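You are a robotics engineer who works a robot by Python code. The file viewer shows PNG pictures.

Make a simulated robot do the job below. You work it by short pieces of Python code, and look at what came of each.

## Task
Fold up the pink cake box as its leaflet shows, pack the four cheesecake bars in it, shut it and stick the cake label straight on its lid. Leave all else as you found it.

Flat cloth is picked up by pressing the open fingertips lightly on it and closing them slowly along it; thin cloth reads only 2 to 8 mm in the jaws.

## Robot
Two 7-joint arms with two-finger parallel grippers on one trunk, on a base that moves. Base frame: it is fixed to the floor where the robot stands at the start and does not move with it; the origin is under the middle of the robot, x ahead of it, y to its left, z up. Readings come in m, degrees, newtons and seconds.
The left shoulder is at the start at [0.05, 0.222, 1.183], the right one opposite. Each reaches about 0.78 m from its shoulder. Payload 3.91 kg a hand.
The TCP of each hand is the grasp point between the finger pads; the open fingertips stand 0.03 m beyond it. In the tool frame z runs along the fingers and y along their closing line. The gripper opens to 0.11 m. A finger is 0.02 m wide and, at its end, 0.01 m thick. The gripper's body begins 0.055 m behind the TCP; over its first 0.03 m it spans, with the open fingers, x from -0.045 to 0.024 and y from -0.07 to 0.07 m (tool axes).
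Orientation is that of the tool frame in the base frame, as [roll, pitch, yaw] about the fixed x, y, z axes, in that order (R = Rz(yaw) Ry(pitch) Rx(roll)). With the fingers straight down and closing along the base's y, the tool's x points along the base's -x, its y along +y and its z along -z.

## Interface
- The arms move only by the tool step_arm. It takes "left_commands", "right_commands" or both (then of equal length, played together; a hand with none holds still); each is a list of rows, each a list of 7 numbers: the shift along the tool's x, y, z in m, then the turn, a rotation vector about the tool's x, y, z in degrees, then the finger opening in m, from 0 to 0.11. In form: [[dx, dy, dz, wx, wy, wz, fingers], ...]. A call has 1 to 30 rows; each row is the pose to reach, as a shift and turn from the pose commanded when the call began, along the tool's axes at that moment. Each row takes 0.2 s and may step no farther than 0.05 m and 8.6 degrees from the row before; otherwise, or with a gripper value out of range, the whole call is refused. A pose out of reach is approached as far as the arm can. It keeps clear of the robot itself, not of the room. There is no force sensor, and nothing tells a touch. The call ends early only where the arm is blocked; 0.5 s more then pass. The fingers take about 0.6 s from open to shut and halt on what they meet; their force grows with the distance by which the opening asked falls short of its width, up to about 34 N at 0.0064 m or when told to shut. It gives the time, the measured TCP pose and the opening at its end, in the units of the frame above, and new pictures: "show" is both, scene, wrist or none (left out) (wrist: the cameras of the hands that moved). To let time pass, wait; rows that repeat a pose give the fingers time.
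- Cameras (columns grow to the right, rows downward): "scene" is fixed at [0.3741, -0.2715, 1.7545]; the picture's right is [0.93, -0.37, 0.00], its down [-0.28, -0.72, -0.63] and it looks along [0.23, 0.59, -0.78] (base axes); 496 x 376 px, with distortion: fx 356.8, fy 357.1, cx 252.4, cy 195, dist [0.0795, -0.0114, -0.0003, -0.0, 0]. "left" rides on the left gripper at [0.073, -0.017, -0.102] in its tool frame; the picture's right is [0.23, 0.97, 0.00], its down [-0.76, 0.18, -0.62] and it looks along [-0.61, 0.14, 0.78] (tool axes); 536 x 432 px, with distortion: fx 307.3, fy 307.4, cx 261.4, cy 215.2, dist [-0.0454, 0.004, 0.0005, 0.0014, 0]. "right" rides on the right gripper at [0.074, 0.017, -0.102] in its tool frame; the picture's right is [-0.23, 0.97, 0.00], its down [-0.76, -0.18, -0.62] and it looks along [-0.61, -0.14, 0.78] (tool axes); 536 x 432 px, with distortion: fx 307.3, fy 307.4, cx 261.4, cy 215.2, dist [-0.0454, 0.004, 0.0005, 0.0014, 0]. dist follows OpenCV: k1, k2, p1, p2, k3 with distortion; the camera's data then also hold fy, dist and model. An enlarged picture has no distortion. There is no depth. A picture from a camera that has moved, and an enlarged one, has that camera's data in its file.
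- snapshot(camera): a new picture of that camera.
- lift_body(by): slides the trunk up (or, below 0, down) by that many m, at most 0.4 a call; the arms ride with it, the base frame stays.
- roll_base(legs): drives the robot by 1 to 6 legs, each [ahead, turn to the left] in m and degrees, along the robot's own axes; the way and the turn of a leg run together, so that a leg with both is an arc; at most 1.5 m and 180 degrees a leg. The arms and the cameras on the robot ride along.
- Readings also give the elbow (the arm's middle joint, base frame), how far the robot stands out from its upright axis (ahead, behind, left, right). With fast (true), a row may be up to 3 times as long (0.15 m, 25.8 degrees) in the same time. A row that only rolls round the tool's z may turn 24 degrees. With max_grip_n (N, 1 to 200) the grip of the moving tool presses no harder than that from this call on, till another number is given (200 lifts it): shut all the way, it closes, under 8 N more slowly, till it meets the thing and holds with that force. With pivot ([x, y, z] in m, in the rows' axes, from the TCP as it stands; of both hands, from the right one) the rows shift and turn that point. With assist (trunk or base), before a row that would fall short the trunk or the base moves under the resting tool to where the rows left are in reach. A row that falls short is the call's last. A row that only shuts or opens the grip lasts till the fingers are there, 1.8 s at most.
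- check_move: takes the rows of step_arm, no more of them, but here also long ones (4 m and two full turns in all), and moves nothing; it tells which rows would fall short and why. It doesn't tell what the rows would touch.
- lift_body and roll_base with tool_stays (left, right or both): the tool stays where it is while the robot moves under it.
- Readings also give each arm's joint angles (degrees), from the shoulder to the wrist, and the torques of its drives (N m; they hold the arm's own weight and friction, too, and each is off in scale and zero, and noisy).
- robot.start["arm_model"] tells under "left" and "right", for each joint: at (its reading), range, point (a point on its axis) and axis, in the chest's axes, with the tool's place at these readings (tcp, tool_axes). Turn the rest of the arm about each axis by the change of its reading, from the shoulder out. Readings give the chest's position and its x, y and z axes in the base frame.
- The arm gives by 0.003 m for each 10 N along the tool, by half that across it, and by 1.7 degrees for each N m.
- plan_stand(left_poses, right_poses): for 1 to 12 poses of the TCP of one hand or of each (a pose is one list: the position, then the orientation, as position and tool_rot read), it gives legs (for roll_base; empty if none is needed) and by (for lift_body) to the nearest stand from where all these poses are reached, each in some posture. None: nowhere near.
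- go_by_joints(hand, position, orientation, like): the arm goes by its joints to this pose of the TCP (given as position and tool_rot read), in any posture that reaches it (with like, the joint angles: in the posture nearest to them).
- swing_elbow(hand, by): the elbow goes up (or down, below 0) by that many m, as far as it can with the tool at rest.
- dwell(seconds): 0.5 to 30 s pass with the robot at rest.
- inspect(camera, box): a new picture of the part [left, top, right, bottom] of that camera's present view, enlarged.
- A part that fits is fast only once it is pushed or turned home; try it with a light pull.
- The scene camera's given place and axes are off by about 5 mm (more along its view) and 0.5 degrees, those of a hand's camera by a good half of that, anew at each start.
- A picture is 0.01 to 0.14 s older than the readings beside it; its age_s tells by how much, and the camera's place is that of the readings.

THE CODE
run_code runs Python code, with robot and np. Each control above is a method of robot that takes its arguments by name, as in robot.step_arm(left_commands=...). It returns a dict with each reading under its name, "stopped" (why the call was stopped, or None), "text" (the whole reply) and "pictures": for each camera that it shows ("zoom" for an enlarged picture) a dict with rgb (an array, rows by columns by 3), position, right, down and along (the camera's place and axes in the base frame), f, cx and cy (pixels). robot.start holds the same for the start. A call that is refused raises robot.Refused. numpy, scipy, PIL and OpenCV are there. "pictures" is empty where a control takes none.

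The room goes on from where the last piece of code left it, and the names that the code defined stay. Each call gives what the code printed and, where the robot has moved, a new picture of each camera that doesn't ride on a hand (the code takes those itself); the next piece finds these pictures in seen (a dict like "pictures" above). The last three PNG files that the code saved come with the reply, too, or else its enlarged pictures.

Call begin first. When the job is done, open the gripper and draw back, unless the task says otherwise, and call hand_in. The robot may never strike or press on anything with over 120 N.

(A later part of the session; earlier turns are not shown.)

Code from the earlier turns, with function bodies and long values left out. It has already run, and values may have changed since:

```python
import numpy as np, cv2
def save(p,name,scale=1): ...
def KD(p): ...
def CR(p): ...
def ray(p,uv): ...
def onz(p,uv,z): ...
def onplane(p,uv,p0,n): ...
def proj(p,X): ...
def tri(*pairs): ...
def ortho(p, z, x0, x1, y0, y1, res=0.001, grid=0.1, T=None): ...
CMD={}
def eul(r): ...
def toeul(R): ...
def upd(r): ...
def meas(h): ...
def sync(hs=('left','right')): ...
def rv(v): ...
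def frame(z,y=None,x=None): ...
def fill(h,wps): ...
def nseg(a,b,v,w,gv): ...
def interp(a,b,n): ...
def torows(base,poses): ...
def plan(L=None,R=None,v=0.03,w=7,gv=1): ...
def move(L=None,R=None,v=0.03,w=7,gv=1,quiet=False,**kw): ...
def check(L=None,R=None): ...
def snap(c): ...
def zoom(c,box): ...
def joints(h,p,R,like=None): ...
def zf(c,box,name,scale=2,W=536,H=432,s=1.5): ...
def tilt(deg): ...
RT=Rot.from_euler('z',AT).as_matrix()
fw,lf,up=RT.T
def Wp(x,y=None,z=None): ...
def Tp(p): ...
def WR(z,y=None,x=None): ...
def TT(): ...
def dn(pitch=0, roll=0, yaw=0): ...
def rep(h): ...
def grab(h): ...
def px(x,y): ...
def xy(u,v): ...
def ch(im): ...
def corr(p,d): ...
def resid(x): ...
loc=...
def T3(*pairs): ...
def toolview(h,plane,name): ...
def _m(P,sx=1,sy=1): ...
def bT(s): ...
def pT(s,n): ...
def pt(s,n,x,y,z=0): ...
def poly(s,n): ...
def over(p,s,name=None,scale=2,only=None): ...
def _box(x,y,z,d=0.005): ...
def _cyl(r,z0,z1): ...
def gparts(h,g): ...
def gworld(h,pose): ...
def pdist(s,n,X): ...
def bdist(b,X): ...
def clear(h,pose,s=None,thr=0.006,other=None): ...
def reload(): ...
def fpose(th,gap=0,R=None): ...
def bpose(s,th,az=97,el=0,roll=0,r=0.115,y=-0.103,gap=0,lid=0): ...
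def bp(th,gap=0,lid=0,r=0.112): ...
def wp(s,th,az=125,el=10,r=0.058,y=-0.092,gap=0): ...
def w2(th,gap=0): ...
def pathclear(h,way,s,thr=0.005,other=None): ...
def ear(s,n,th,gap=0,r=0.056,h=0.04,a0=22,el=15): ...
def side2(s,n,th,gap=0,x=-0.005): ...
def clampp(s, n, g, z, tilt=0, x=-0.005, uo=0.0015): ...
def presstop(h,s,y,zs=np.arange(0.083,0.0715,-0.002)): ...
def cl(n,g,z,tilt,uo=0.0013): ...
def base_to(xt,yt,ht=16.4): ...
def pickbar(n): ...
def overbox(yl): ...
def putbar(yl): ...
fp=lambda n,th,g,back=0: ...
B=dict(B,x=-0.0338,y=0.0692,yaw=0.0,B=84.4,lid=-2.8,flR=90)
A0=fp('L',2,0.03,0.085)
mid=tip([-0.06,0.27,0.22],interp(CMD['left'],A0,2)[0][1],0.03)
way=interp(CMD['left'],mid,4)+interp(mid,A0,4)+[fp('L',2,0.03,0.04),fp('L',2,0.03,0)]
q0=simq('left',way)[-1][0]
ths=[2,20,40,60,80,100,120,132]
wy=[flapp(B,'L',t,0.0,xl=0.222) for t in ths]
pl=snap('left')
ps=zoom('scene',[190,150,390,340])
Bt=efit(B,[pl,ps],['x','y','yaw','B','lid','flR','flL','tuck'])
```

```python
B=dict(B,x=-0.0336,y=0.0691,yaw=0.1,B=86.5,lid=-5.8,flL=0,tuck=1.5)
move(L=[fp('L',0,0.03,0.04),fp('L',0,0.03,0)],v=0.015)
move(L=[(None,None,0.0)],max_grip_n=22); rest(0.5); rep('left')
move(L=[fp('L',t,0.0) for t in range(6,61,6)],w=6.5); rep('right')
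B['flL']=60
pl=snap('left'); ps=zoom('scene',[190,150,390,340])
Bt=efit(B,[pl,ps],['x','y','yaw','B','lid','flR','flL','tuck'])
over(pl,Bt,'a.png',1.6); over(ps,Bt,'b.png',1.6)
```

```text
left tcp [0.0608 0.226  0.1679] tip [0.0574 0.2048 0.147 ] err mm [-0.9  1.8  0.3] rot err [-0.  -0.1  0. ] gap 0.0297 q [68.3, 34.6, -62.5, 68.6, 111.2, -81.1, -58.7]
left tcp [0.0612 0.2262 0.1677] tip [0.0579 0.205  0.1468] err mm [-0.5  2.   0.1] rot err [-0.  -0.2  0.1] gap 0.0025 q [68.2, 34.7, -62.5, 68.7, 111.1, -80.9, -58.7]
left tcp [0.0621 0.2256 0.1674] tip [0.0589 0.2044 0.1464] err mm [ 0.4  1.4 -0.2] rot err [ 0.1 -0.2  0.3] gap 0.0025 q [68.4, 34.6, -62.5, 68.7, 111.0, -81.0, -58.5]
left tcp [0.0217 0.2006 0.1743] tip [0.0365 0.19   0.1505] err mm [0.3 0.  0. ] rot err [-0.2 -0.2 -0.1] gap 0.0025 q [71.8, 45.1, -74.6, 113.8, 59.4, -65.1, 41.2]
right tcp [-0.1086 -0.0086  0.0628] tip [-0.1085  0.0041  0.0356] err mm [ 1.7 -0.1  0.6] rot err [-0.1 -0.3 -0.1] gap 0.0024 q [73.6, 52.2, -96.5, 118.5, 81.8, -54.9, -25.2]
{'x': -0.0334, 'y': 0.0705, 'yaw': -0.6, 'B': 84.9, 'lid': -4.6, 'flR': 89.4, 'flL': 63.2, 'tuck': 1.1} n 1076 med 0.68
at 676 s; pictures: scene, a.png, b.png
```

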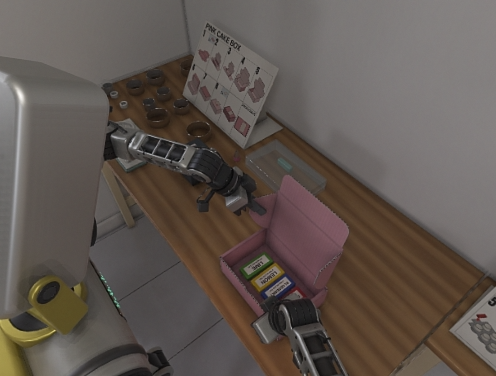

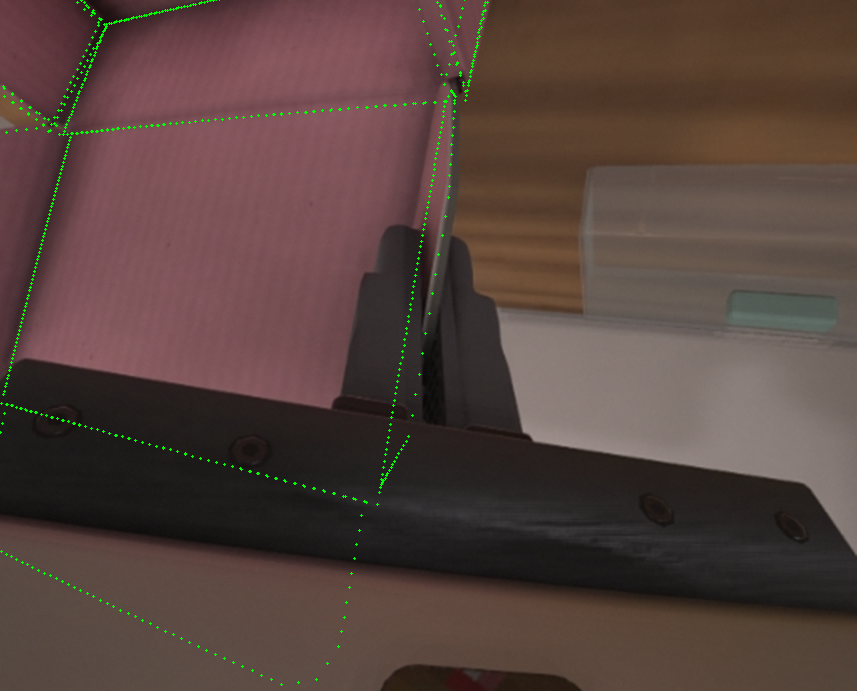

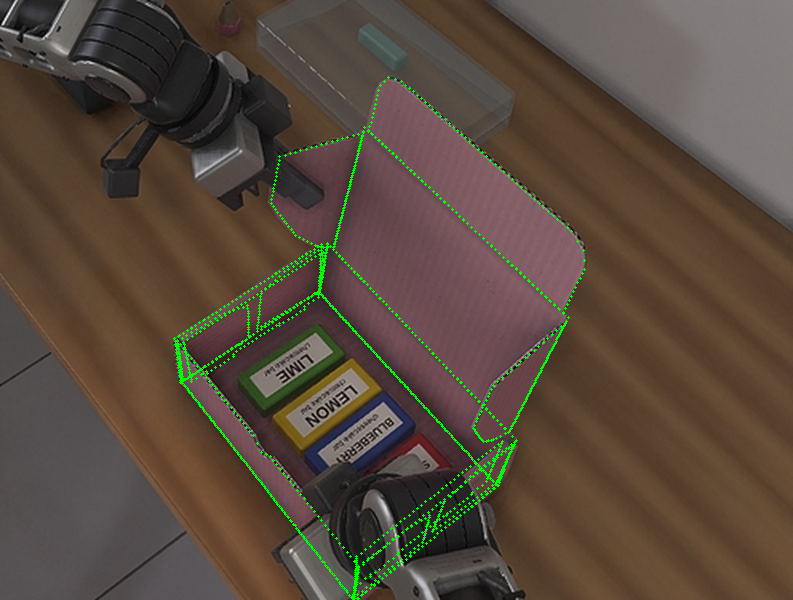

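```python
B=dict(B,y=0.0697,yaw=-0.2,B=85.5,lid=-5.0)
move(L=[fp('L',t,0.0) for t in list(range(66,127,6))+[130]],w=6.5); rep('right')
B['flL']=130
pl=snap('left'); ps=zoom('scene',[190,150,390,340])
Bt=efit(B,[pl,ps],['x','y','yaw','B','lid','flR','flL','tuck'])
over(ps,Bt,'a.png',1.6)
move(L=[fp('L',t,0.0) for t in list(range(124,87,-6))],w=6.5)
move(L=[(None,None,0.022)]); 
move(L=[fp('L',88,0.022,0.075)],v=0.015)
B['flL']=88
pl=snap('left'); ps=zoom('scene',[190,150,390,340])
Bt=efit(B,[pl,ps],['x','y','yaw','B','lid','flR','flL','tuck'])
over(pl,Bt,'b.png',1.6); over(ps,Bt,'c.png',1.6)
```

```text
left tcp [0.0282 0.147  0.1727] tip [0.0407 0.1606 0.1491] err mm [-0.   0.1 -0.8] rot err [-0.  0. -0.] gap 0.0025 q [84.8, 7.0, -90.2, 86.8, 53.0, -110.7, 111.2]
right tcp [-0.1084 -0.0084  0.0627] tip [-0.1082  0.0041  0.0355] err mm [1.9 0.  0.5] rot err [-0.2 -0.3 -0.1] gap 0.0024 q [75.2, 52.0, -98.2, 118.5, 82.3, -54.1, -25.0]
{'x': -0.032, 'y': 0.0692, 'yaw': 0.7, 'B': 88.2, 'lid': -9.8, 'flR': 90.8, 'flL': 132.2, 'tuck': 2.1} n 865 med 0.59
left tcp [0.0182 0.1796 0.1743] tip [0.0357 0.1787 0.1499] err mm [ 0.8  0.6 -1. ] rot err [-0.1 -0.1 -0. ] gap 0.0025 q [88.9, 32.1, -92.5, 113.3, 52.7, -81.3, 82.6]
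left tcp [0.0183 0.1798 0.1743] tip [0.0358 0.179  0.1499] err mm [ 0.9  0.9 -1. ] rot err [-0.1 -0.1 -0. ] gap 0.0215 q [88.9, 32.1, -92.5, 113.3, 52.8, -81.3, 82.6]
left tcp [-0.0252  0.1819  0.2359] tip [-0.0077  0.1811  0.2115] err mm [ 0.9  0.9 -0.4] rot err [-0.1 -0.1 -0. ] gap 0.0215 q [94.7, 33.9, -86.2, 122.6, 61.3, -90.5, 85.6]
{'x': -0.0331, 'y': 0.0696, 'yaw': -0.1, 'B': 84.2, 'lid': -3.5, 'flR': 90.8, 'flL': 85.3, 'tuck': 0.5} n 965 med 0.71
at 682 s; pictures: scene, a.png, b.png, c.png
```

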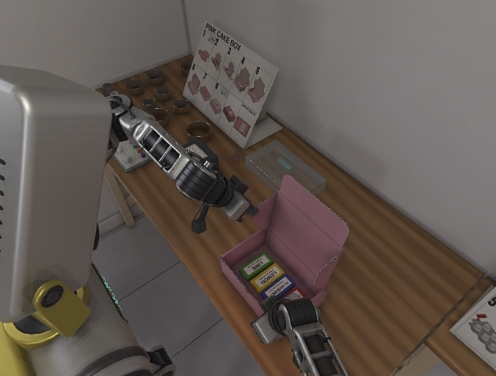

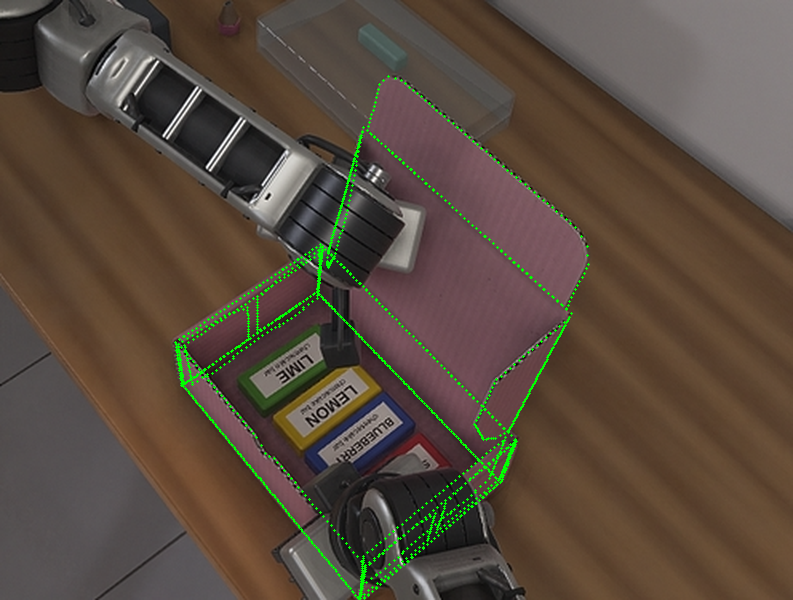

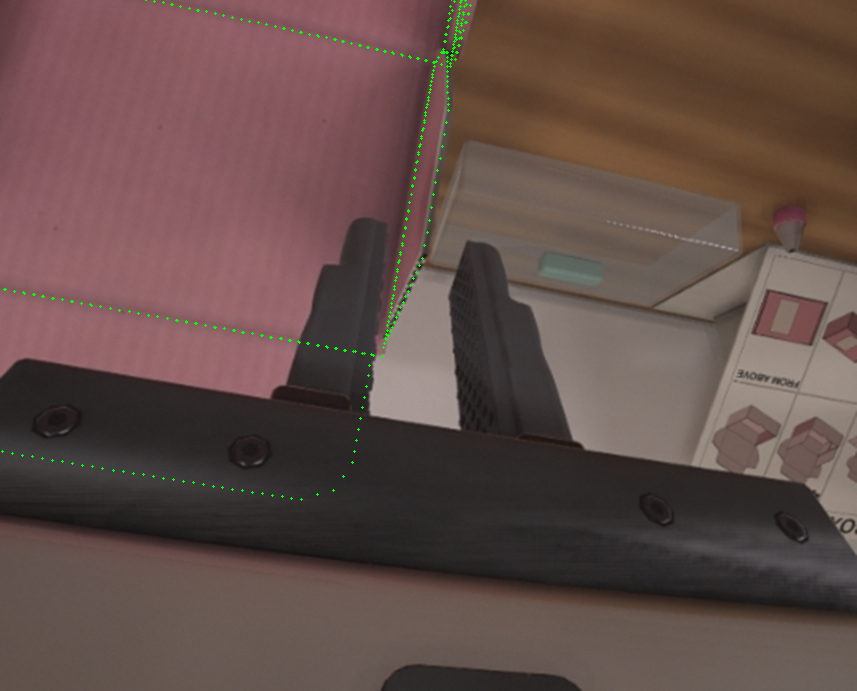

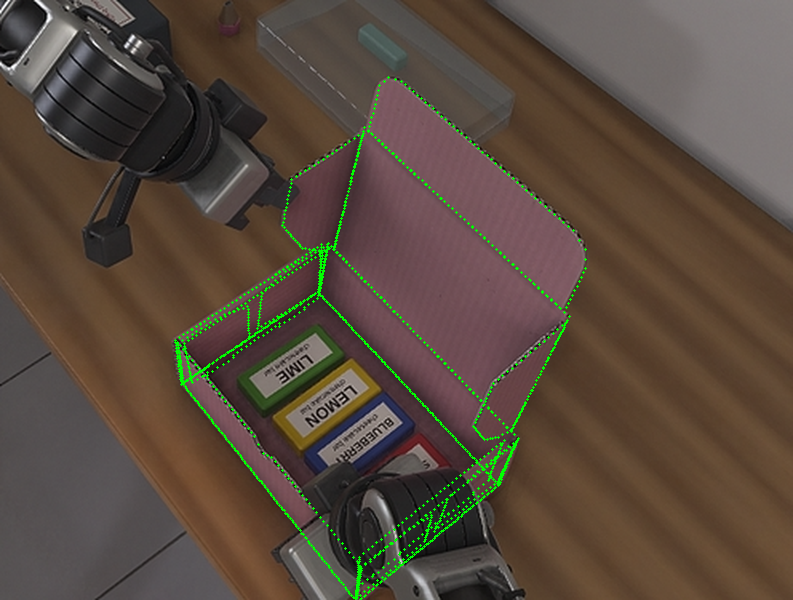

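```python
B=dict(Bt)
fp2=lambda n,th,g,back=0: flapp(B,n,th,g,xl=0.222,r=0.031,back=back)[0]
for t in (120,130,137):
    w_,s2=flapp(B,'L',t,0.0025,xl=0.222,r=0.031); print(t,clear('left',w_,s2,thr=0.012,other=CMD['right']))
check(L=[fp2('L',85,0.022,0.075),fp2('L',85,0.022,0)]+[fp2('L',t,0.0) for t in range(91,138,6)]+[fp2('L',137,0)])
```

```text
120 ['f+/flL 0.2', 'f-/flL 0.2']
130 ['f+/flL 0.2', 'f-/lid 9.5', 'f-/flL 0.2']
137 ['f+/flL 0.3', 'f-/lid 6.5', 'f-/flL 0.2', 'body/lid 7.6', 'body/tuck 7.4']
every row is in reach
at 682 s; pictures: scene
```

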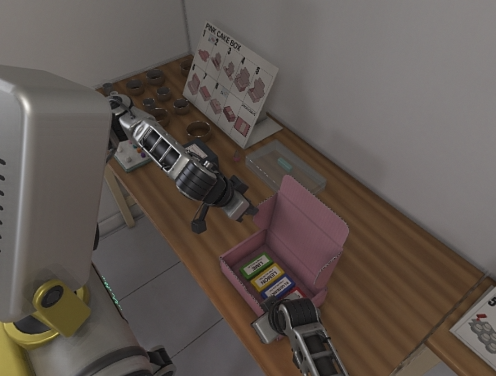

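```python
move(L=[fp2('L',86,0.026,0.075),fp2('L',86,0.026,0)],v=0.015)
move(L=[(None,None,0.0)],max_grip_n=22); rest(0.5); rep('left')
move(L=[fp2('L',t,0.0) for t in list(range(92,135,6))+[136]],w=6.5); rep('right')
ps=zoom('scene',[190,150,390,340])
Bt=efit(dict(B,flL=136),[ps],['x','y','yaw','B','lid','flR','flL','tuck'])
move(L=[fp2('L',t,0.0) for t in list(range(130,93,-6))],w=6.5)
move(L=[(None,None,0.026)]); 
move(L=[fp2('L',92,0.026,0.075)],v=0.015)
B['flL']=91
pl=snap('left'); ps=zoom('scene',[190,150,390,340])
Bt=efit(B,[pl,ps],['x','y','yaw','B','lid','flR','flL','tuck'])
over(pl,Bt,'b.png',1.6); over(ps,Bt,'c.png',1.6)
```

```text
left tcp [0.0135 0.1808 0.177 ] tip [0.031  0.1795 0.1526] err mm [-0.8 -0.1  1.2] rot err [0.3 0.  0.2] gap 0.0254 q [88.1, 33.3, -91.7, 114.6, 52.4, -80.8, 80.7]
left tcp [0.0134 0.1809 0.1769] tip [0.0308 0.1795 0.1525] err mm [-0.9 -0.1  1.1] rot err [ 0.2  0.1 -0. ] gap 0.0022 q [88.0, 33.5, -91.6, 114.7, 52.4, -80.5, 80.6]
left tcp [0.0135 0.1807 0.1769] tip [0.0309 0.1793 0.1525] err mm [-0.9 -0.2  1.1] rot err [0.1 0.1 0.3] gap 0.0023 q [88.0, 33.4, -91.6, 114.6, 52.4, -80.7, 80.9]
left tcp [0.03   0.14   0.1741] tip [0.0412 0.1553 0.1509] err mm [0.1 0.3 0.8] rot err [ 0.  -0.4  0.1] gap 0.0023 q [95.7, 1.9, -103.0, 81.1, 68.3, -104.4, 120.0]
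right tcp [-0.1084 -0.0085  0.0627] tip [-0.1082  0.0041  0.0355] err mm [ 1.9 -0.1  0.5] rot err [-0.1 -0.4 -0.1] gap 0.0024 q [75.8, 52.4, -97.6, 119.1, 83.0, -54.9, -24.8]
{'x': -0.0319, 'y': 0.069, 'yaw': 0.4, 'B': 87.4, 'lid': -7.8, 'flR': 90.8, 'flL': 133.2, 'tuck': 2.0} n 727 med 0.66
left tcp [0.0148 0.1754 0.177 ] tip [0.0322 0.1769 0.1526] err mm [0.5 1.8 1.2] rot err [-0.   0.2  0.1] gap 0.0023 q [99.4, 27.1, -103.7, 111.9, 58.0, -79.2, 94.1]
left tcp [0.015  0.1757 0.177 ] tip [0.0324 0.1772 0.1526] err mm [0.7 2.  1.2] rot err [-0.   0.2  0.1] gap 0.0256 q [99.4, 27.1, -103.7, 111.9, 58.0, -79.2, 94.1]
left tcp [-0.0296  0.1744  0.2386] tip [-0.012   0.1752  0.2143] err mm [-0.   0.7  1.9] rot err [ 0.2 -0.1 -0.2] gap 0.0256 q [106.1, 29.8, -97.9, 121.3, 66.3, -85.6, 94.9]
{'x': -0.0318, 'y': 0.0699, 'yaw': 0.5, 'B': 87.9, 'lid': -9.1, 'flR': 89.9, 'flL': 94.5, 'tuck': 3.0} n 967 med 0.67
at 692 s; pictures: scene, b.png, c.png
```

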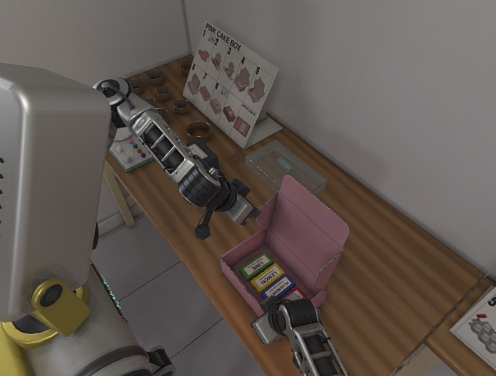

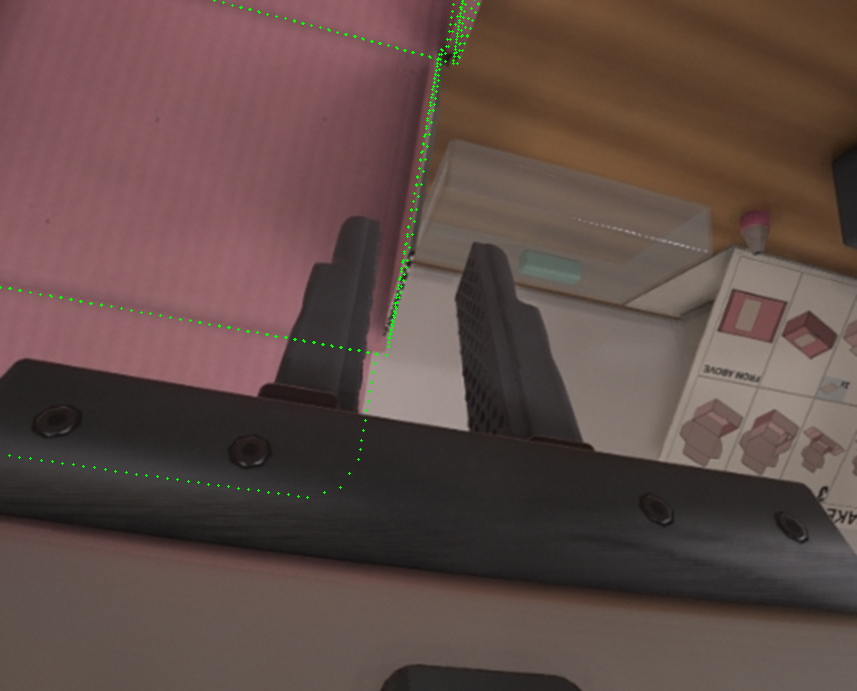

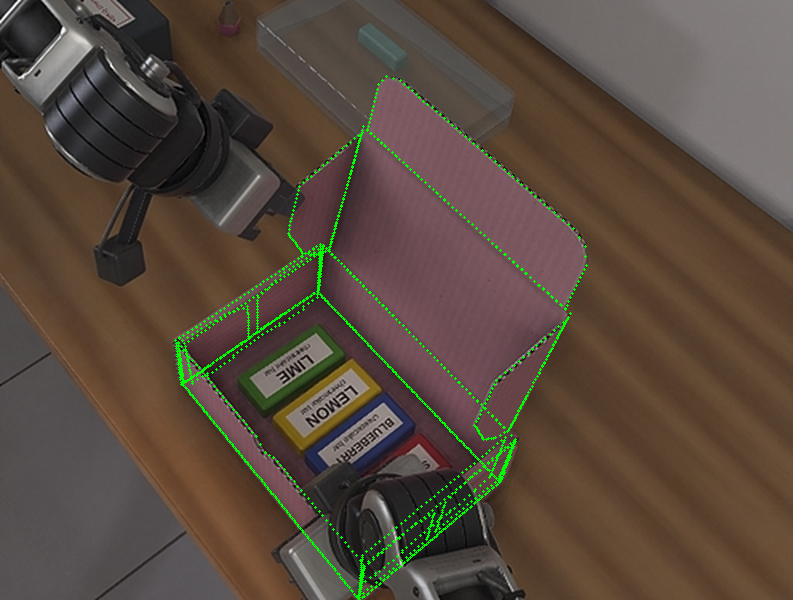

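```python
B=dict(B,x=-0.0325,y=0.0697,yaw=0.2,B=86,lid=-6.0,flR=90,flL=93.5,tuck=1.8)
src='''
def tuckp(s,th,g,e=50,r=0.034,y=0.062,back=0,sy=1):
    s2=dict(s,tuck=th); T=pT(s2,'tuck'); e=np.radians(e)
    z=T[:3,:3]@np.array([-np.cos(e),-sy*np.sin(e),0]); x=T[:3,:3]@np.array([-np.sin(e),sy*np.cos(e),0])
    R=WR(z,x=x); P=pt(s2,'tuck',0.298+r,sy*y)
    return tip(P-back*z,R,g),s2
def strad(s,rl=0.04,rt=0.04,y=0.05,gl=0,gt=0,sy=1,roll=None):
    # side straddle: one finger's pad edge on the lid, the other on the tuck
    A=pt(s,'lid',0.298-rl,sy*y,-0.00125-gl); Bp=pt(s,'tuck',0.298+rt,sy*y,-0.00125-gt)
    z=rv([0,0,s['yaw']])@np.array([0,-sy*1.,0]); d=Bp-A; g=np.linalg.norm(d); d=d/g
    x=np.cross(z,d); C=pt(s,'lid',0.298,sy*y)
    if x@(C-A)<0: x=-x
    R=WR(z,x=x); return tip((A+Bp)/2+0.0105*x,R,g)
def sidepress(s,n,g=0.07,x=0.0,up=0,lean=25,yin=0.1125):
    sy=1 if n=='L' else -1; R_=lR(s,dn(0,-sy*lean,-sy*90)); l=np.radians(lean)
    # inner edge of the fingertip's end face at y=yin; the face touches the wall's outer top corner
    E=loc(s,x,sy*yin,0.0783+(0.1185-yin)*np.tan(l)+up)
    return tip(E+0.0105*(RT.T@R_[:,0]),R_,g)
'''
open('/workdir/b.py','a').write(src); exec(src)
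A0=tuckp(B,2,0.03,back=0.075)[0]
print(Tp(A0[0]+0.03*A0[1][:,2]))
m1=tip([-0.05,0.22,0.25],CMD['left'][1],0.03)
m2=tip([0.0,0.25,0.30],interp(CMD['left'],A0,2)[0][1],0.03)
way=interp(CMD['left'],m1,2)+interp(m1,m2,4)+interp(m2,A0,4)+[tuckp(B,2,0.03,back=0.04)[0],tuckp(B,2,0.03)[0]]
for w_,(q,e) in zip(way,simq('left',way)): print(q,e,clear('left',w_,B,thr=0.012,other=CMD['right']),armclear('left',q,B)[1])
q0=simq('left',way)[-1][0]
ths=[2,20,40,60,80,95]
wy=[tuckp(B,t,0.0025) for t in ths]
for t,(w_,s2),(q,e) in zip(ths,wy,simq('left',[w[0] for w in wy],q0)): print(t,q,e,clear('left',w_,s2,thr=0.012,other=CMD['right']),armclear('left',q,s2)[1])
check(L=[m1,m2,A0]+[w[0] for w in wy])
```

```text
[0.0854 0.1896 0.3028]
[110.  35. -97. 127.  70. -86.  95.] 0.0 [] []
[114.  40. -96. 132.  74. -87.  94.] 0.0 [] []
[111.  49. -92. 131.  75. -80.  76.] 0.0 [] []
[106.  56. -86. 128.  79. -73.  56.] 0.0 [] []
[101.  60. -80. 122.  88. -68.  36.] 0.0 [] []
[ 96.  62. -74. 115.  99. -66.  14.] 0.0 [] []
[ 90.  56. -69. 104. 106. -68.  -3.] 0.0 [] []
[ 86.  48. -64.  92. 111. -73. -20.] 0.0 [] []
[ 83.  39. -59.  77. 115. -82. -35.] 0.0 [] []
[ 85.  28. -58.  57. 116. -92. -52.] 0.0 [] []
[ 82.  26. -57.  61. 114. -88. -50.] 0.0 [] []
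[ 78.  24. -57.  63. 111. -84. -48.] 0.0 [] []
2 [ 78.  24. -56.  63. 110. -85. -48.] 0.0 ['f+/tuck 0.2', 'f-/tuck 0.2'] []
20 [ 73.  32. -55.  83. 102. -72. -50.] 0.0 ['f+/tuck 0.2', 'f-/tuck 0.2'] []
40 [ 67.  39. -54. 100.  89. -58. -53.] 0.0 ['f+/tuck 0.3', 'f-/tuck 0.2'] []
60 [ 59.  45. -55. 112.  73. -43. -56.] 0.0 ['f+/tuck 0.2', 'f-/tuck 0.2'] []
80 [ 49.  47. -55. 118.  51. -28. -59.] 0.0 ['f+/tuck 0.3', 'f-/tuck 0.2'] []
95 [ 39.  46. -52. 117.  35. -16. -62.] 0.0 ['f+/tuck 0.2', 'f-/tuck 0.2', 'f-/flL 3.7'] []
every row is in reach
at 692 s; pictures: scene
```

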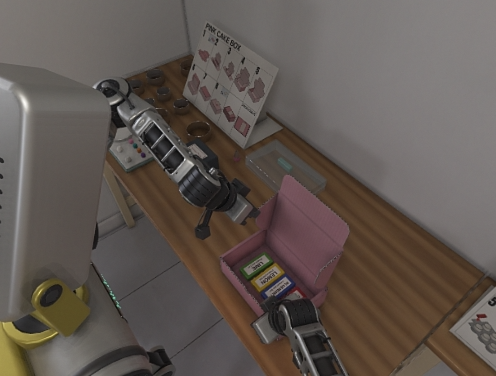

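```python
tp=lambda th,g,back=0: tuckp(B,th,g,e=45,r=0.034,y=0.062,back=back)[0]
A0=tp(2,0.03,0.07)
move(L=[m1,m2,A0],v=0.025)
pl=snap('left'); ps=zoom('scene',[190,150,390,340])
Bt=efit(B,[pl,ps],['x','y','yaw','B','lid','flR','flL','tuck'])
print(pt(B,'tuck',0.33,0.06),pt(Bt,'tuck',0.33,0.06))
over(pl,Bt,'b.png',1.6); over(ps,Bt,'c.png',1.6)
```

```text
left tcp [0.088  0.203  0.3243] tip [0.085  0.1819 0.3032] err mm [-0.5  0.2 -0.8] rot err [ 0.2  0.1 -0.1] gap 0.0303 q [95.1, 27.9, -76.5, 55.8, 126.9, -87.7, -53.9]
{'x': -0.0321, 'y': 0.0695, 'yaw': 0.3, 'B': 87.4, 'lid': -8.1, 'flR': 90.4, 'flL': 93.4, 'tuck': 1.6} n 1140 med 0.65
[0.0787 0.1301 0.253 ] [0.0796 0.1301 0.2527]
at 696 s; pictures: scene, b.png, c.png
```

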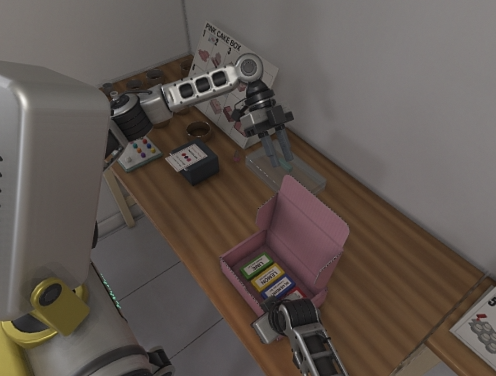

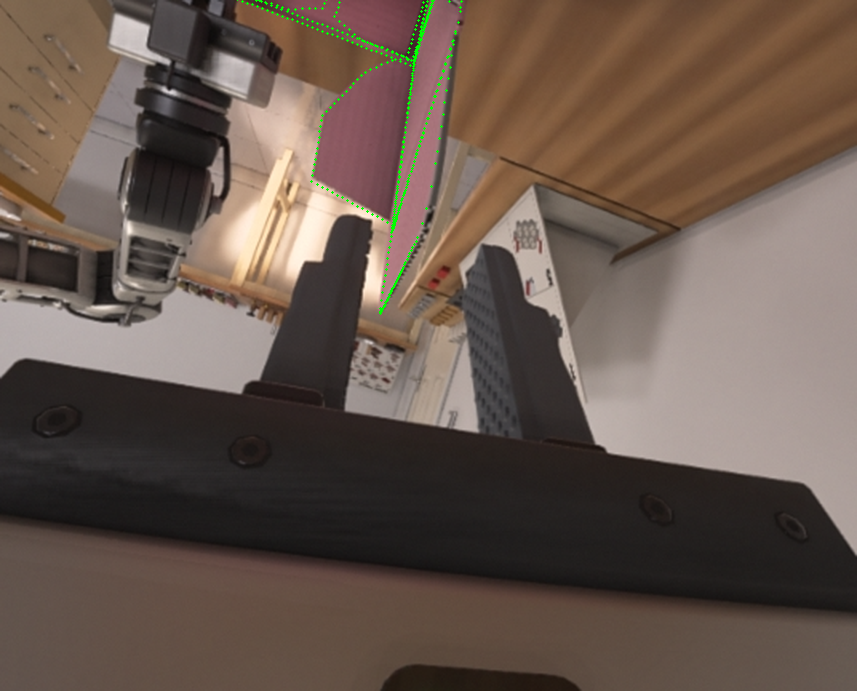

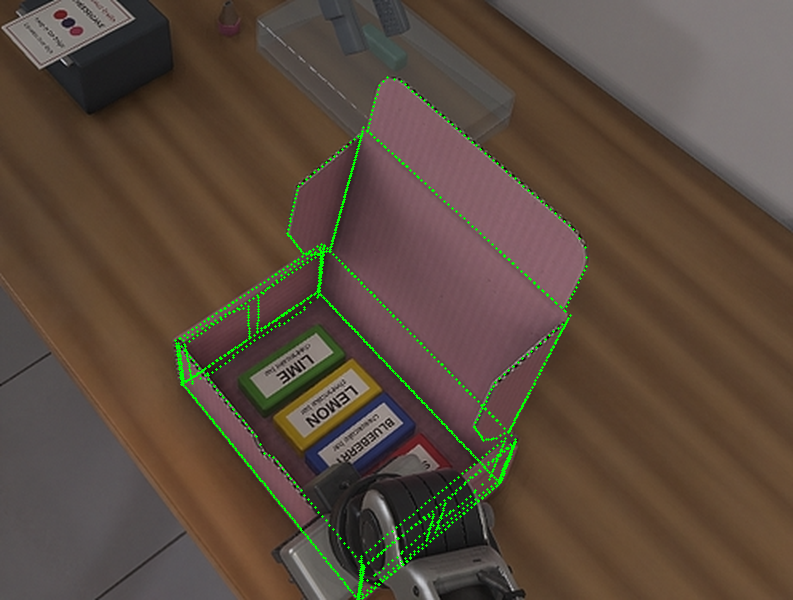

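```python
B=dict(Bt)
move(L=[tp(1.6,0.03,0.035),tp(1.6,0.03,0)],v=0.015)
move(L=[(None,None,0.0)],max_grip_n=30); rest(0.5); rep('left')
move(L=[tp(t,0.0) for t in range(7,56,6)],w=6.5); rep('right')
B['tuck']=55
pl=snap('left'); ps=zoom('scene',[190,150,390,340])
Bt=efit(B,[pl,ps],['x','y','yaw','B','lid','flR','flL','tuck'])
over(pl,Bt,'b.png',1.6); over(ps,Bt,'c.png',1.6)
```

```text
left tcp [0.0834 0.1547 0.2755] tip [0.0802 0.1336 0.2544] err mm [ 0.2  1.3 -0.1] rot err [ 0.4 -0.1  0.1] gap 0.0303 q [89.7, 24.7, -77.1, 59.9, 123.8, -80.2, -51.0]
left tcp [0.0833 0.1548 0.2758] tip [0.0799 0.1336 0.2548] err mm [0.1 1.4 0.2] rot err [ 0.1  0.2 -0.1] gap 0.0022 q [89.6, 24.5, -76.8, 59.5, 124.1, -80.6, -51.3]
left tcp [0.0829 0.1548 0.2759] tip [0.0795 0.1336 0.2549] err mm [-0.3  1.4  0.3] rot err [ 0.1  0.2 -0.1] gap 0.002 q [89.6, 24.6, -76.8, 59.7, 124.0, -80.5, -51.1]
left tcp [0.0349 0.153  0.2621] tip [0.0496 0.1318 0.2467] err mm [-1.  -0.1  1.4] rot err [ 0.1  0.5 -0.3] gap 0.0023 q [86.5, 48.4, -84.4, 111.4, 77.9, -35.1, -40.7]
right tcp [-0.1083 -0.0087  0.0627] tip [-0.1081  0.0039  0.0355] err mm [ 2.  -0.2  0.5] rot err [-0.1 -0.3 -0.1] gap 0.0024 q [76.0, 52.4, -98.0, 119.1, 82.9, -54.6, -24.6]
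{'x': -0.0309, 'y': 0.0703, 'yaw': 0.2, 'B': 85.5, 'lid': -4.7, 'flR': 89.5, 'flL': 93.7, 'tuck': 53.1} n 1089 med 0.59
at 701 s; pictures: scene, b.png, c.png
```

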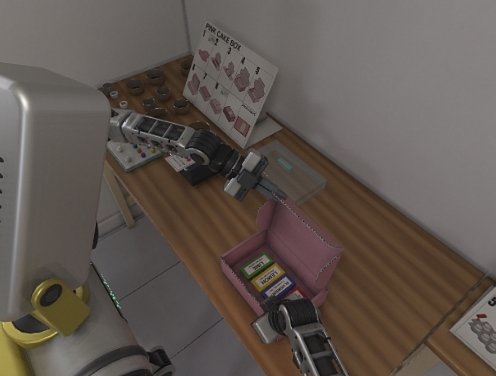

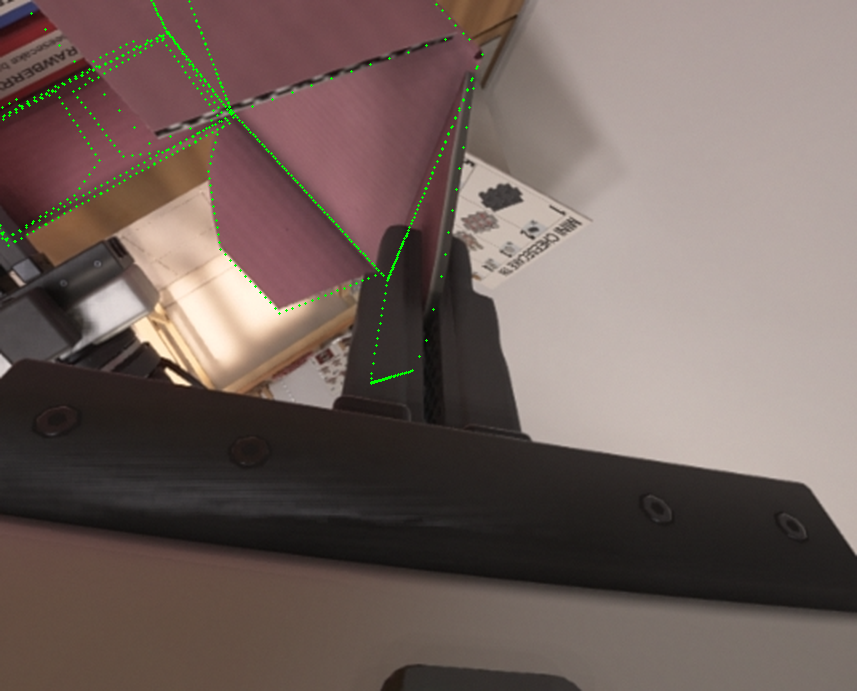

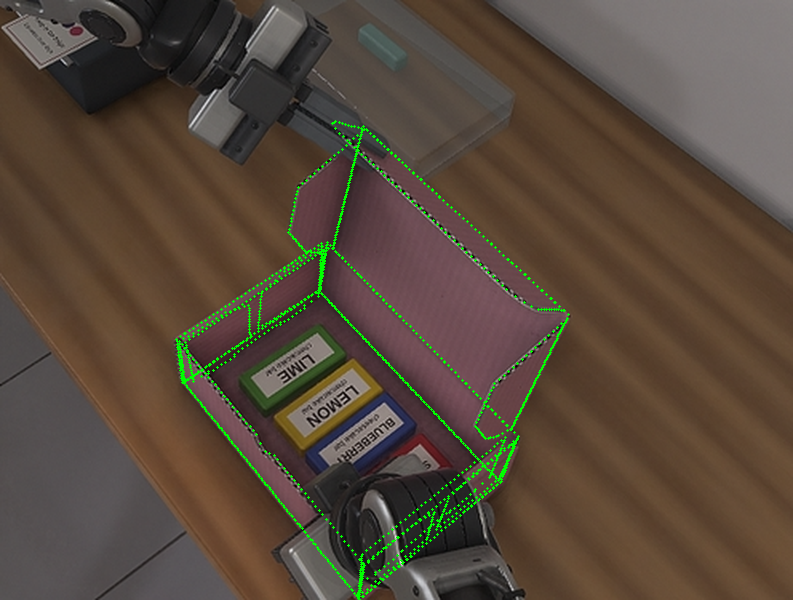

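```python
move(L=[tp(t,0.0) for t in list(range(61,92,6))+[94]],w=6.5); rep('right')
pl=snap('left'); ps=zoom('scene',[190,150,390,340])
Bt=efit(dict(B,tuck=92),[pl,ps],['x','y','yaw','B','lid','flR','flL','tuck'])
over(ps,Bt,'a.png',1.6)
move(L=[tp(t,0.0) for t in (88,82,76,70,64,61)],w=6.5)
move(L=[(None,None,0.026)])
move(L=[tp(60,0.026,0.075)],v=0.015)
pl=snap('left'); ps=zoom('scene',[190,150,390,340])
Bt=efit(dict(B,tuck=60),[pl,ps],['x','y','yaw','B','lid','flR','flL','tuck'])
over(pl,Bt,'b.png',1.6); over(ps,Bt,'c.png',1.6)
```

```text
left tcp [0.019  0.153  0.2266] tip [0.0402 0.1319 0.2238] err mm [-0.6 -0.  -1. ] rot err [0.3 0.5 0.1] gap 0.0024 q [50.8, 49.6, -66.7, 120.6, 3.0, -22.2, -23.1]
right tcp [-0.1087 -0.0084  0.0628] tip [-0.1085  0.0042  0.0356] err mm [1.6 0.1 0.6] rot err [-0.2 -0.3 -0.1] gap 0.0024 q [76.0, 52.3, -98.0, 119.2, 82.8, -54.6, -24.5]
{'x': -0.0324, 'y': 0.0707, 'yaw': -0.2, 'B': 84.5, 'lid': -4.9, 'flR': 89.3, 'flL': 92.7, 'tuck': 94.5} n 1000 med 0.64
left tcp [0.0327 0.1524 0.2565] tip [0.0491 0.1312 0.2429] err mm [ 0.8 -0.7  0.1] rot err [ 0.2  0.  -0.2] gap 0.0024 q [85.2, 49.7, -86.6, 114.7, 65.0, -30.6, -34.6]
left tcp [0.0328 0.152  0.2564] tip [0.0491 0.1309 0.2427] err mm [ 0.8 -1.  -0. ] rot err [ 0.4  0.  -0.2] gap 0.0261 q [85.3, 49.7, -86.6, 114.6, 65.0, -30.6, -34.7]
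left tcp [-0.0072  0.2051  0.2922] tip [0.009  0.1839 0.2784] err mm [ 0.7 -0.8  0.4] rot err [ 0.1 -0.1 -0.1] gap 0.0261 q [89.6, 63.2, -85.3, 124.2, 78.1, -32.2, -43.0]
{'x': -0.0316, 'y': 0.0707, 'yaw': 0.0, 'B': 86.5, 'lid': -6.3, 'flR': 88.9, 'flL': 93.8, 'tuck': 60.5} n 1290 med 0.62
at 707 s; pictures: scene, a.png, b.png, c.png
```

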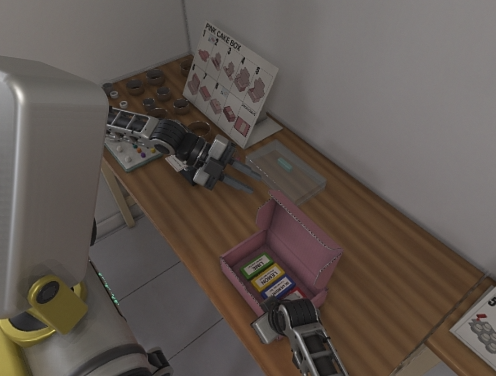

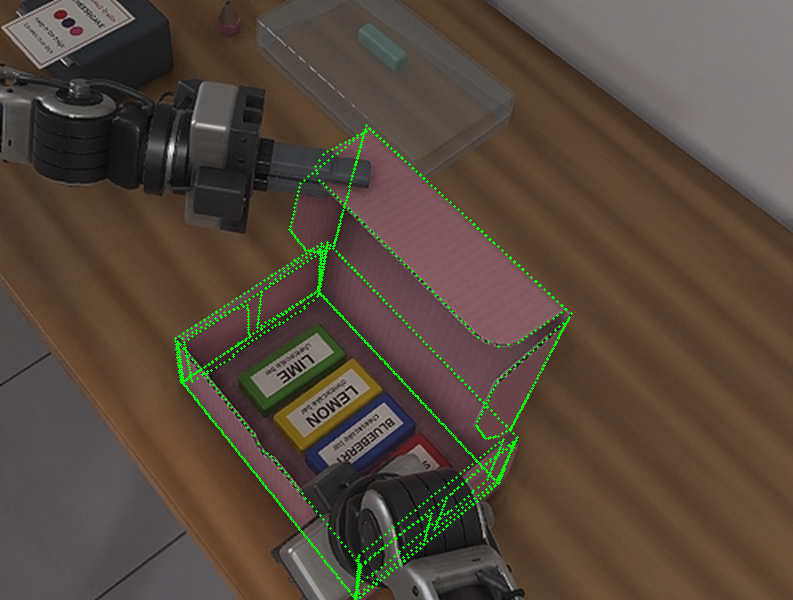

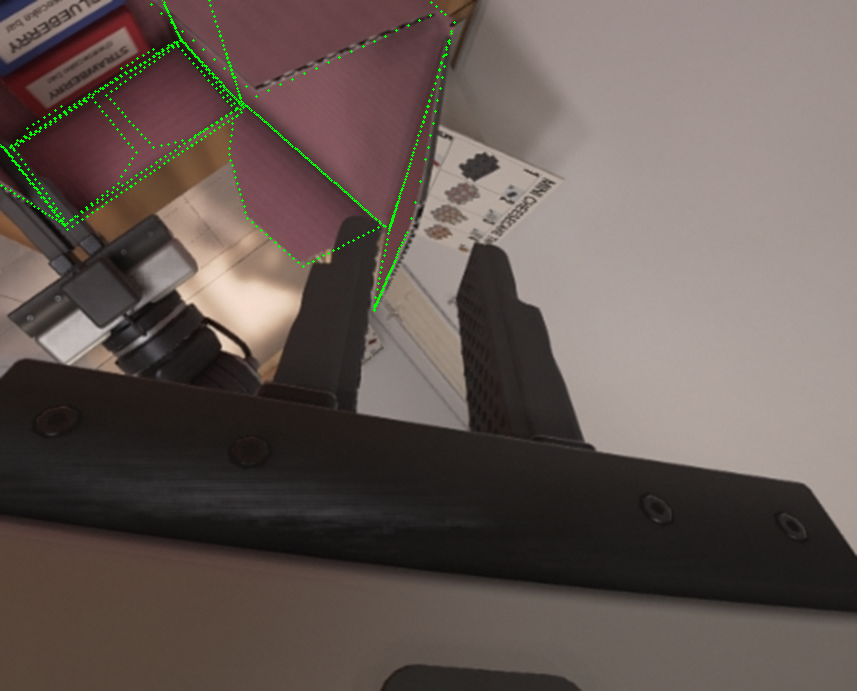

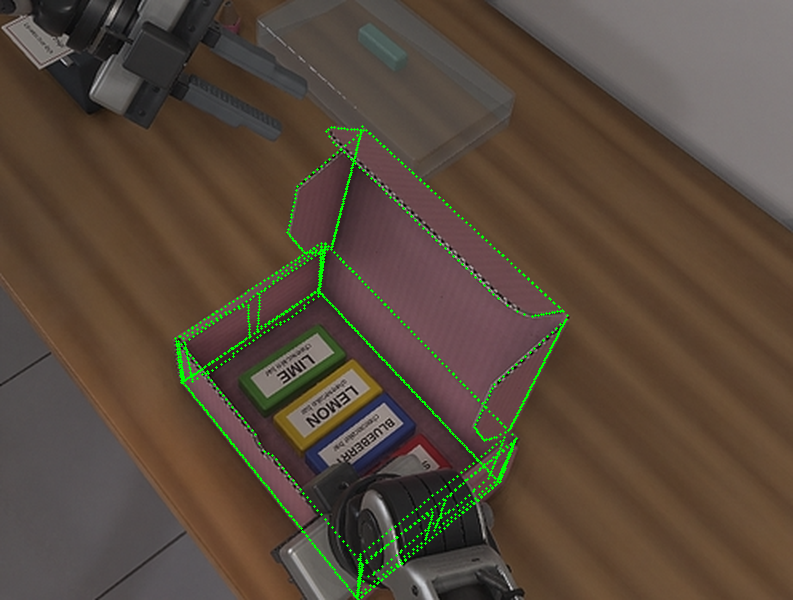

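```python
B=dict(Bt)
move(R=[(None,None,0.026)])
move(R=[fronthold(B,'R',0.026,up=0.09)],v=0.02)
pl=snap('left'); pr=snap('right'); ps=zoom('scene',[200,170,370,340])
Bt=efit(B,[pl,pr,ps],['x','y','yaw','B','lid','flR','flL','tuck','F'])
zr=zat('right',loc(B,-0.076,-0.11,0.06),200)
over(pr,Bt,'a.png',1.6); save(zr,'b.png',1.5); over(ps,Bt,'c.png',1.6)
```

```text
right tcp [-0.1089 -0.0085  0.0627] tip [-0.1087  0.0042  0.0355] err mm [ 1.4 -0.   0.5] rot err [-0.  -0.4 -0.3] gap 0.0256 q [74.9, 52.1, -98.2, 118.6, 81.9, -53.9, -24.6]
right tcp [-0.1071 -0.0445  0.1442] tip [-0.1069 -0.0318  0.117 ] err mm [0.9 0.6 0.4] rot err [-0.1 -0.5 -0.3] gap 0.0256 q [83.0, 61.2, -91.0, 123.8, 95.0, -63.8, -30.0]
{'x': -0.0331, 'y': 0.0702, 'yaw': -0.3, 'B': 83.7, 'lid': -2.6, 'flR': 89.9, 'flL': 92.4, 'tuck': 59.6, 'F': 91.7} n 1834 med 0.53
at 709 s; pictures: scene, a.png, b.png, c.png
```

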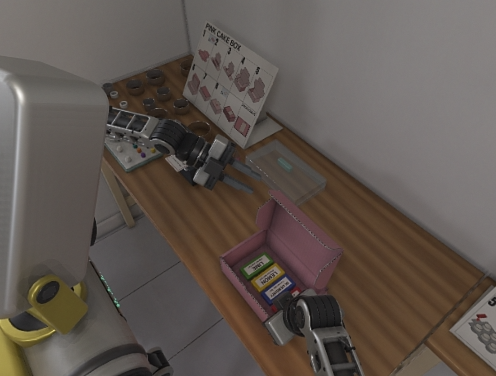

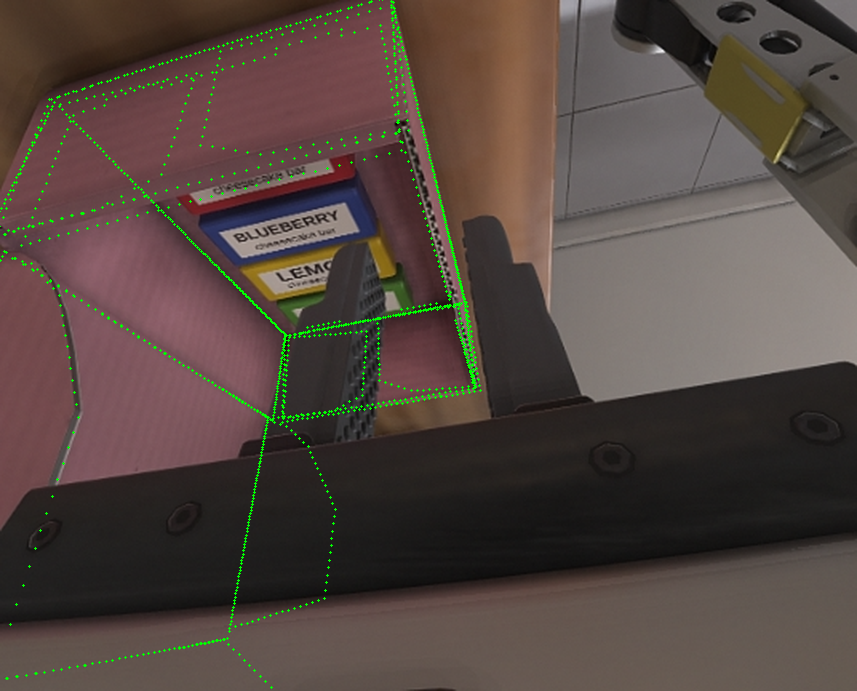

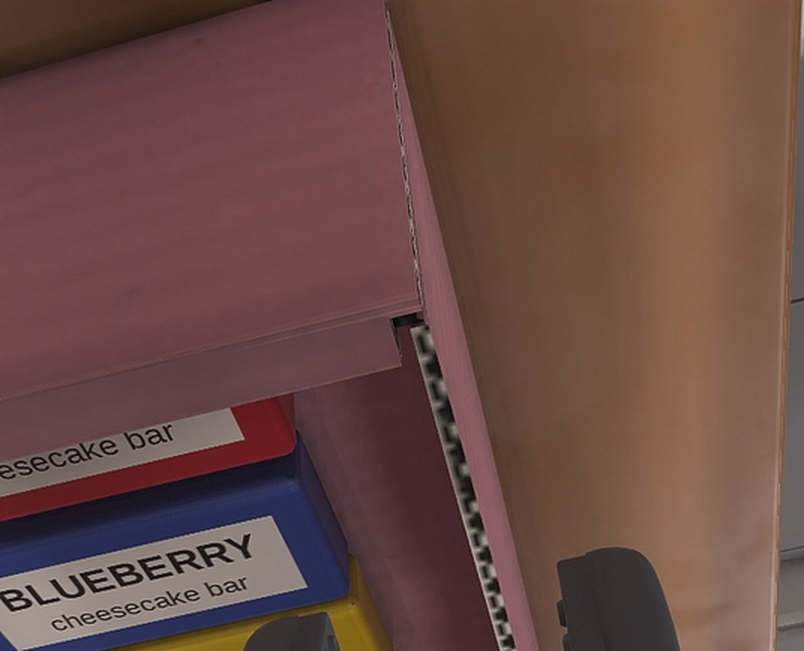

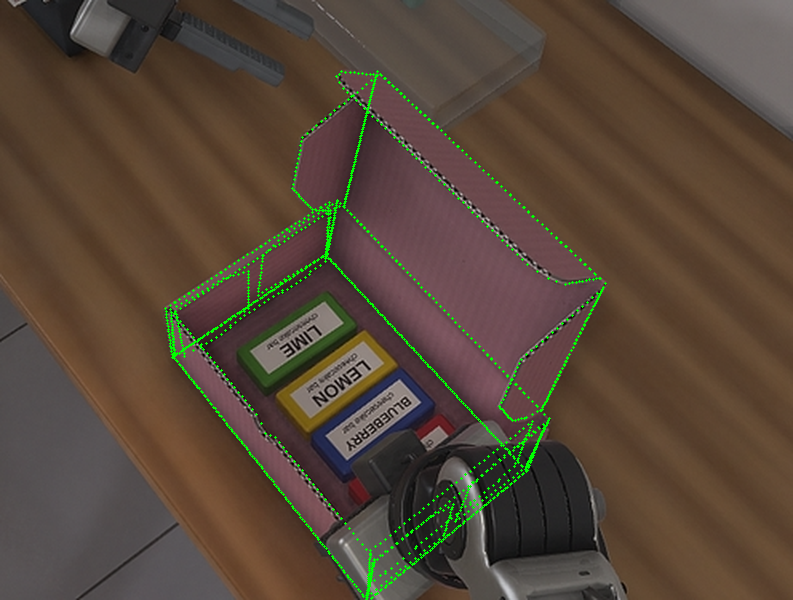

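```python
B=dict(Bt,x=-0.0326,yaw=-0.1,B=85,lid=-4.3,F=90.5)
S1=sidepress(B,'R',0.07,x=0.0,up=0.03,yin=0.125); S2=sidepress(B,'R',0.07,x=0.0)
Sm=(S1[0]-0.05*fw+0.012*up,S1[1],0.05)
for w_ in interp(CMD['right'],Sm,3)+interp(Sm,S1,3)+[S2]: print(clear('right',w_,B,thr=0.008,other=CMD['left']))
for a in (80,60,45,30,15,0):
    s2=dict(B,lid=180-a-B['B'],tuck=60 if a>40 else 100,flR=90); print(a,clear('right',S2,s2,thr=0.008))
check(R=[Sm,S1,S2])
move(R=[Sm,S1],v=0.02)
pr=snap('right')
Bt=efit(B,[pr,ps],['x','y','yaw','B','lid','flR','F','sR'])
zr=zat('right',loc(B,0.076,-0.115,0.06),200)
over(pr,Bt,'a.png',1.6); save(zr,'b.png',1.5)
```

```text
[]
[]
[]
[]
[]
[]
['f+/eFR 6.3', 'f+/sR 0.6', 'f+/tR 0.6', 'f+/iR 3.6', 'f-/eBR 3.6', 'f-/sR 0.6', 'f-/tR 0.6', 'f-/iR 3.6']
80 ['f+/eFR 6.3', 'f+/sR 0.6', 'f+/tR 0.6', 'f+/iR 3.6', 'f-/eBR 3.6', 'f-/flR 6.5', 'f-/sR 0.6', 'f-/tR 0.6', 'f-/iR 3.6']
60 ['f+/eFR 6.3', 'f+/sR 0.6', 'f+/tR 0.6', 'f+/iR 3.6', 'f-/eBR 3.6', 'f-/flR 3.7', 'f-/sR 0.6', 'f-/tR 0.6', 'f-/iR 3.6']
45 ['f+/eFR 6.3', 'f+/sR 0.6', 'f+/tR 0.6', 'f+/iR 3.6', 'f-/eBR 3.6', 'f-/flR 3.7', 'f-/sR 0.6', 'f-/tR 0.6', 'f-/iR 3.6']
30 ['f+/eFR 6.3', 'f+/flR 3.7', 'f+/sR 0.6', 'f+/tR 0.6', 'f+/iR 3.6', 'f-/eBR 3.6', 'f-/flR 3.7', 'f-/sR 0.6', 'f-/tR 0.6', 'f-/iR 3.6']
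15 ['f+/eFR 6.3', 'f+/flR 3.7', 'f+/sR 0.6', 'f+/tR 0.6', 'f+/iR 3.6', 'f-/lid 5.2', 'f-/eBR 3.6', 'f-/flR 3.7', 'f-/sR 0.6', 'f-/tR 0.6', 'f-/iR 3.6']
0 ['f+/lid 6.3', 'f+/eFR 6.3', 'f+/flR 6.3', 'f+/sR 0.6', 'f+/tR 0.6', 'f+/iR 3.6', 'f-/lid 6.3', 'f-/eBR 3.6', 'f-/flR 6.3', 'f-/sR 0.6', 'f-/tR 0.6', 'f-/iR 3.6']
every row is in reach
right tcp [-0.031  -0.0774  0.1281] tip [-0.0309 -0.0647  0.1009] err mm [ 1.8 -0.4  0.1] rot err [ 0.1 -0.  -0.4] gap 0.0693 q [82.3, 56.5, -91.1, 104.2, 101.9, -65.6, -46.1]
{'x': -0.0314, 'y': 0.0689, 'yaw': 0.0, 'B': 87.8, 'lid': -8.0, 'flR': 90.4, 'F': 90.3, 'sR': 88.9} n 1466 med 0.61
at 710 s; pictures: scene, a.png, b.png
```

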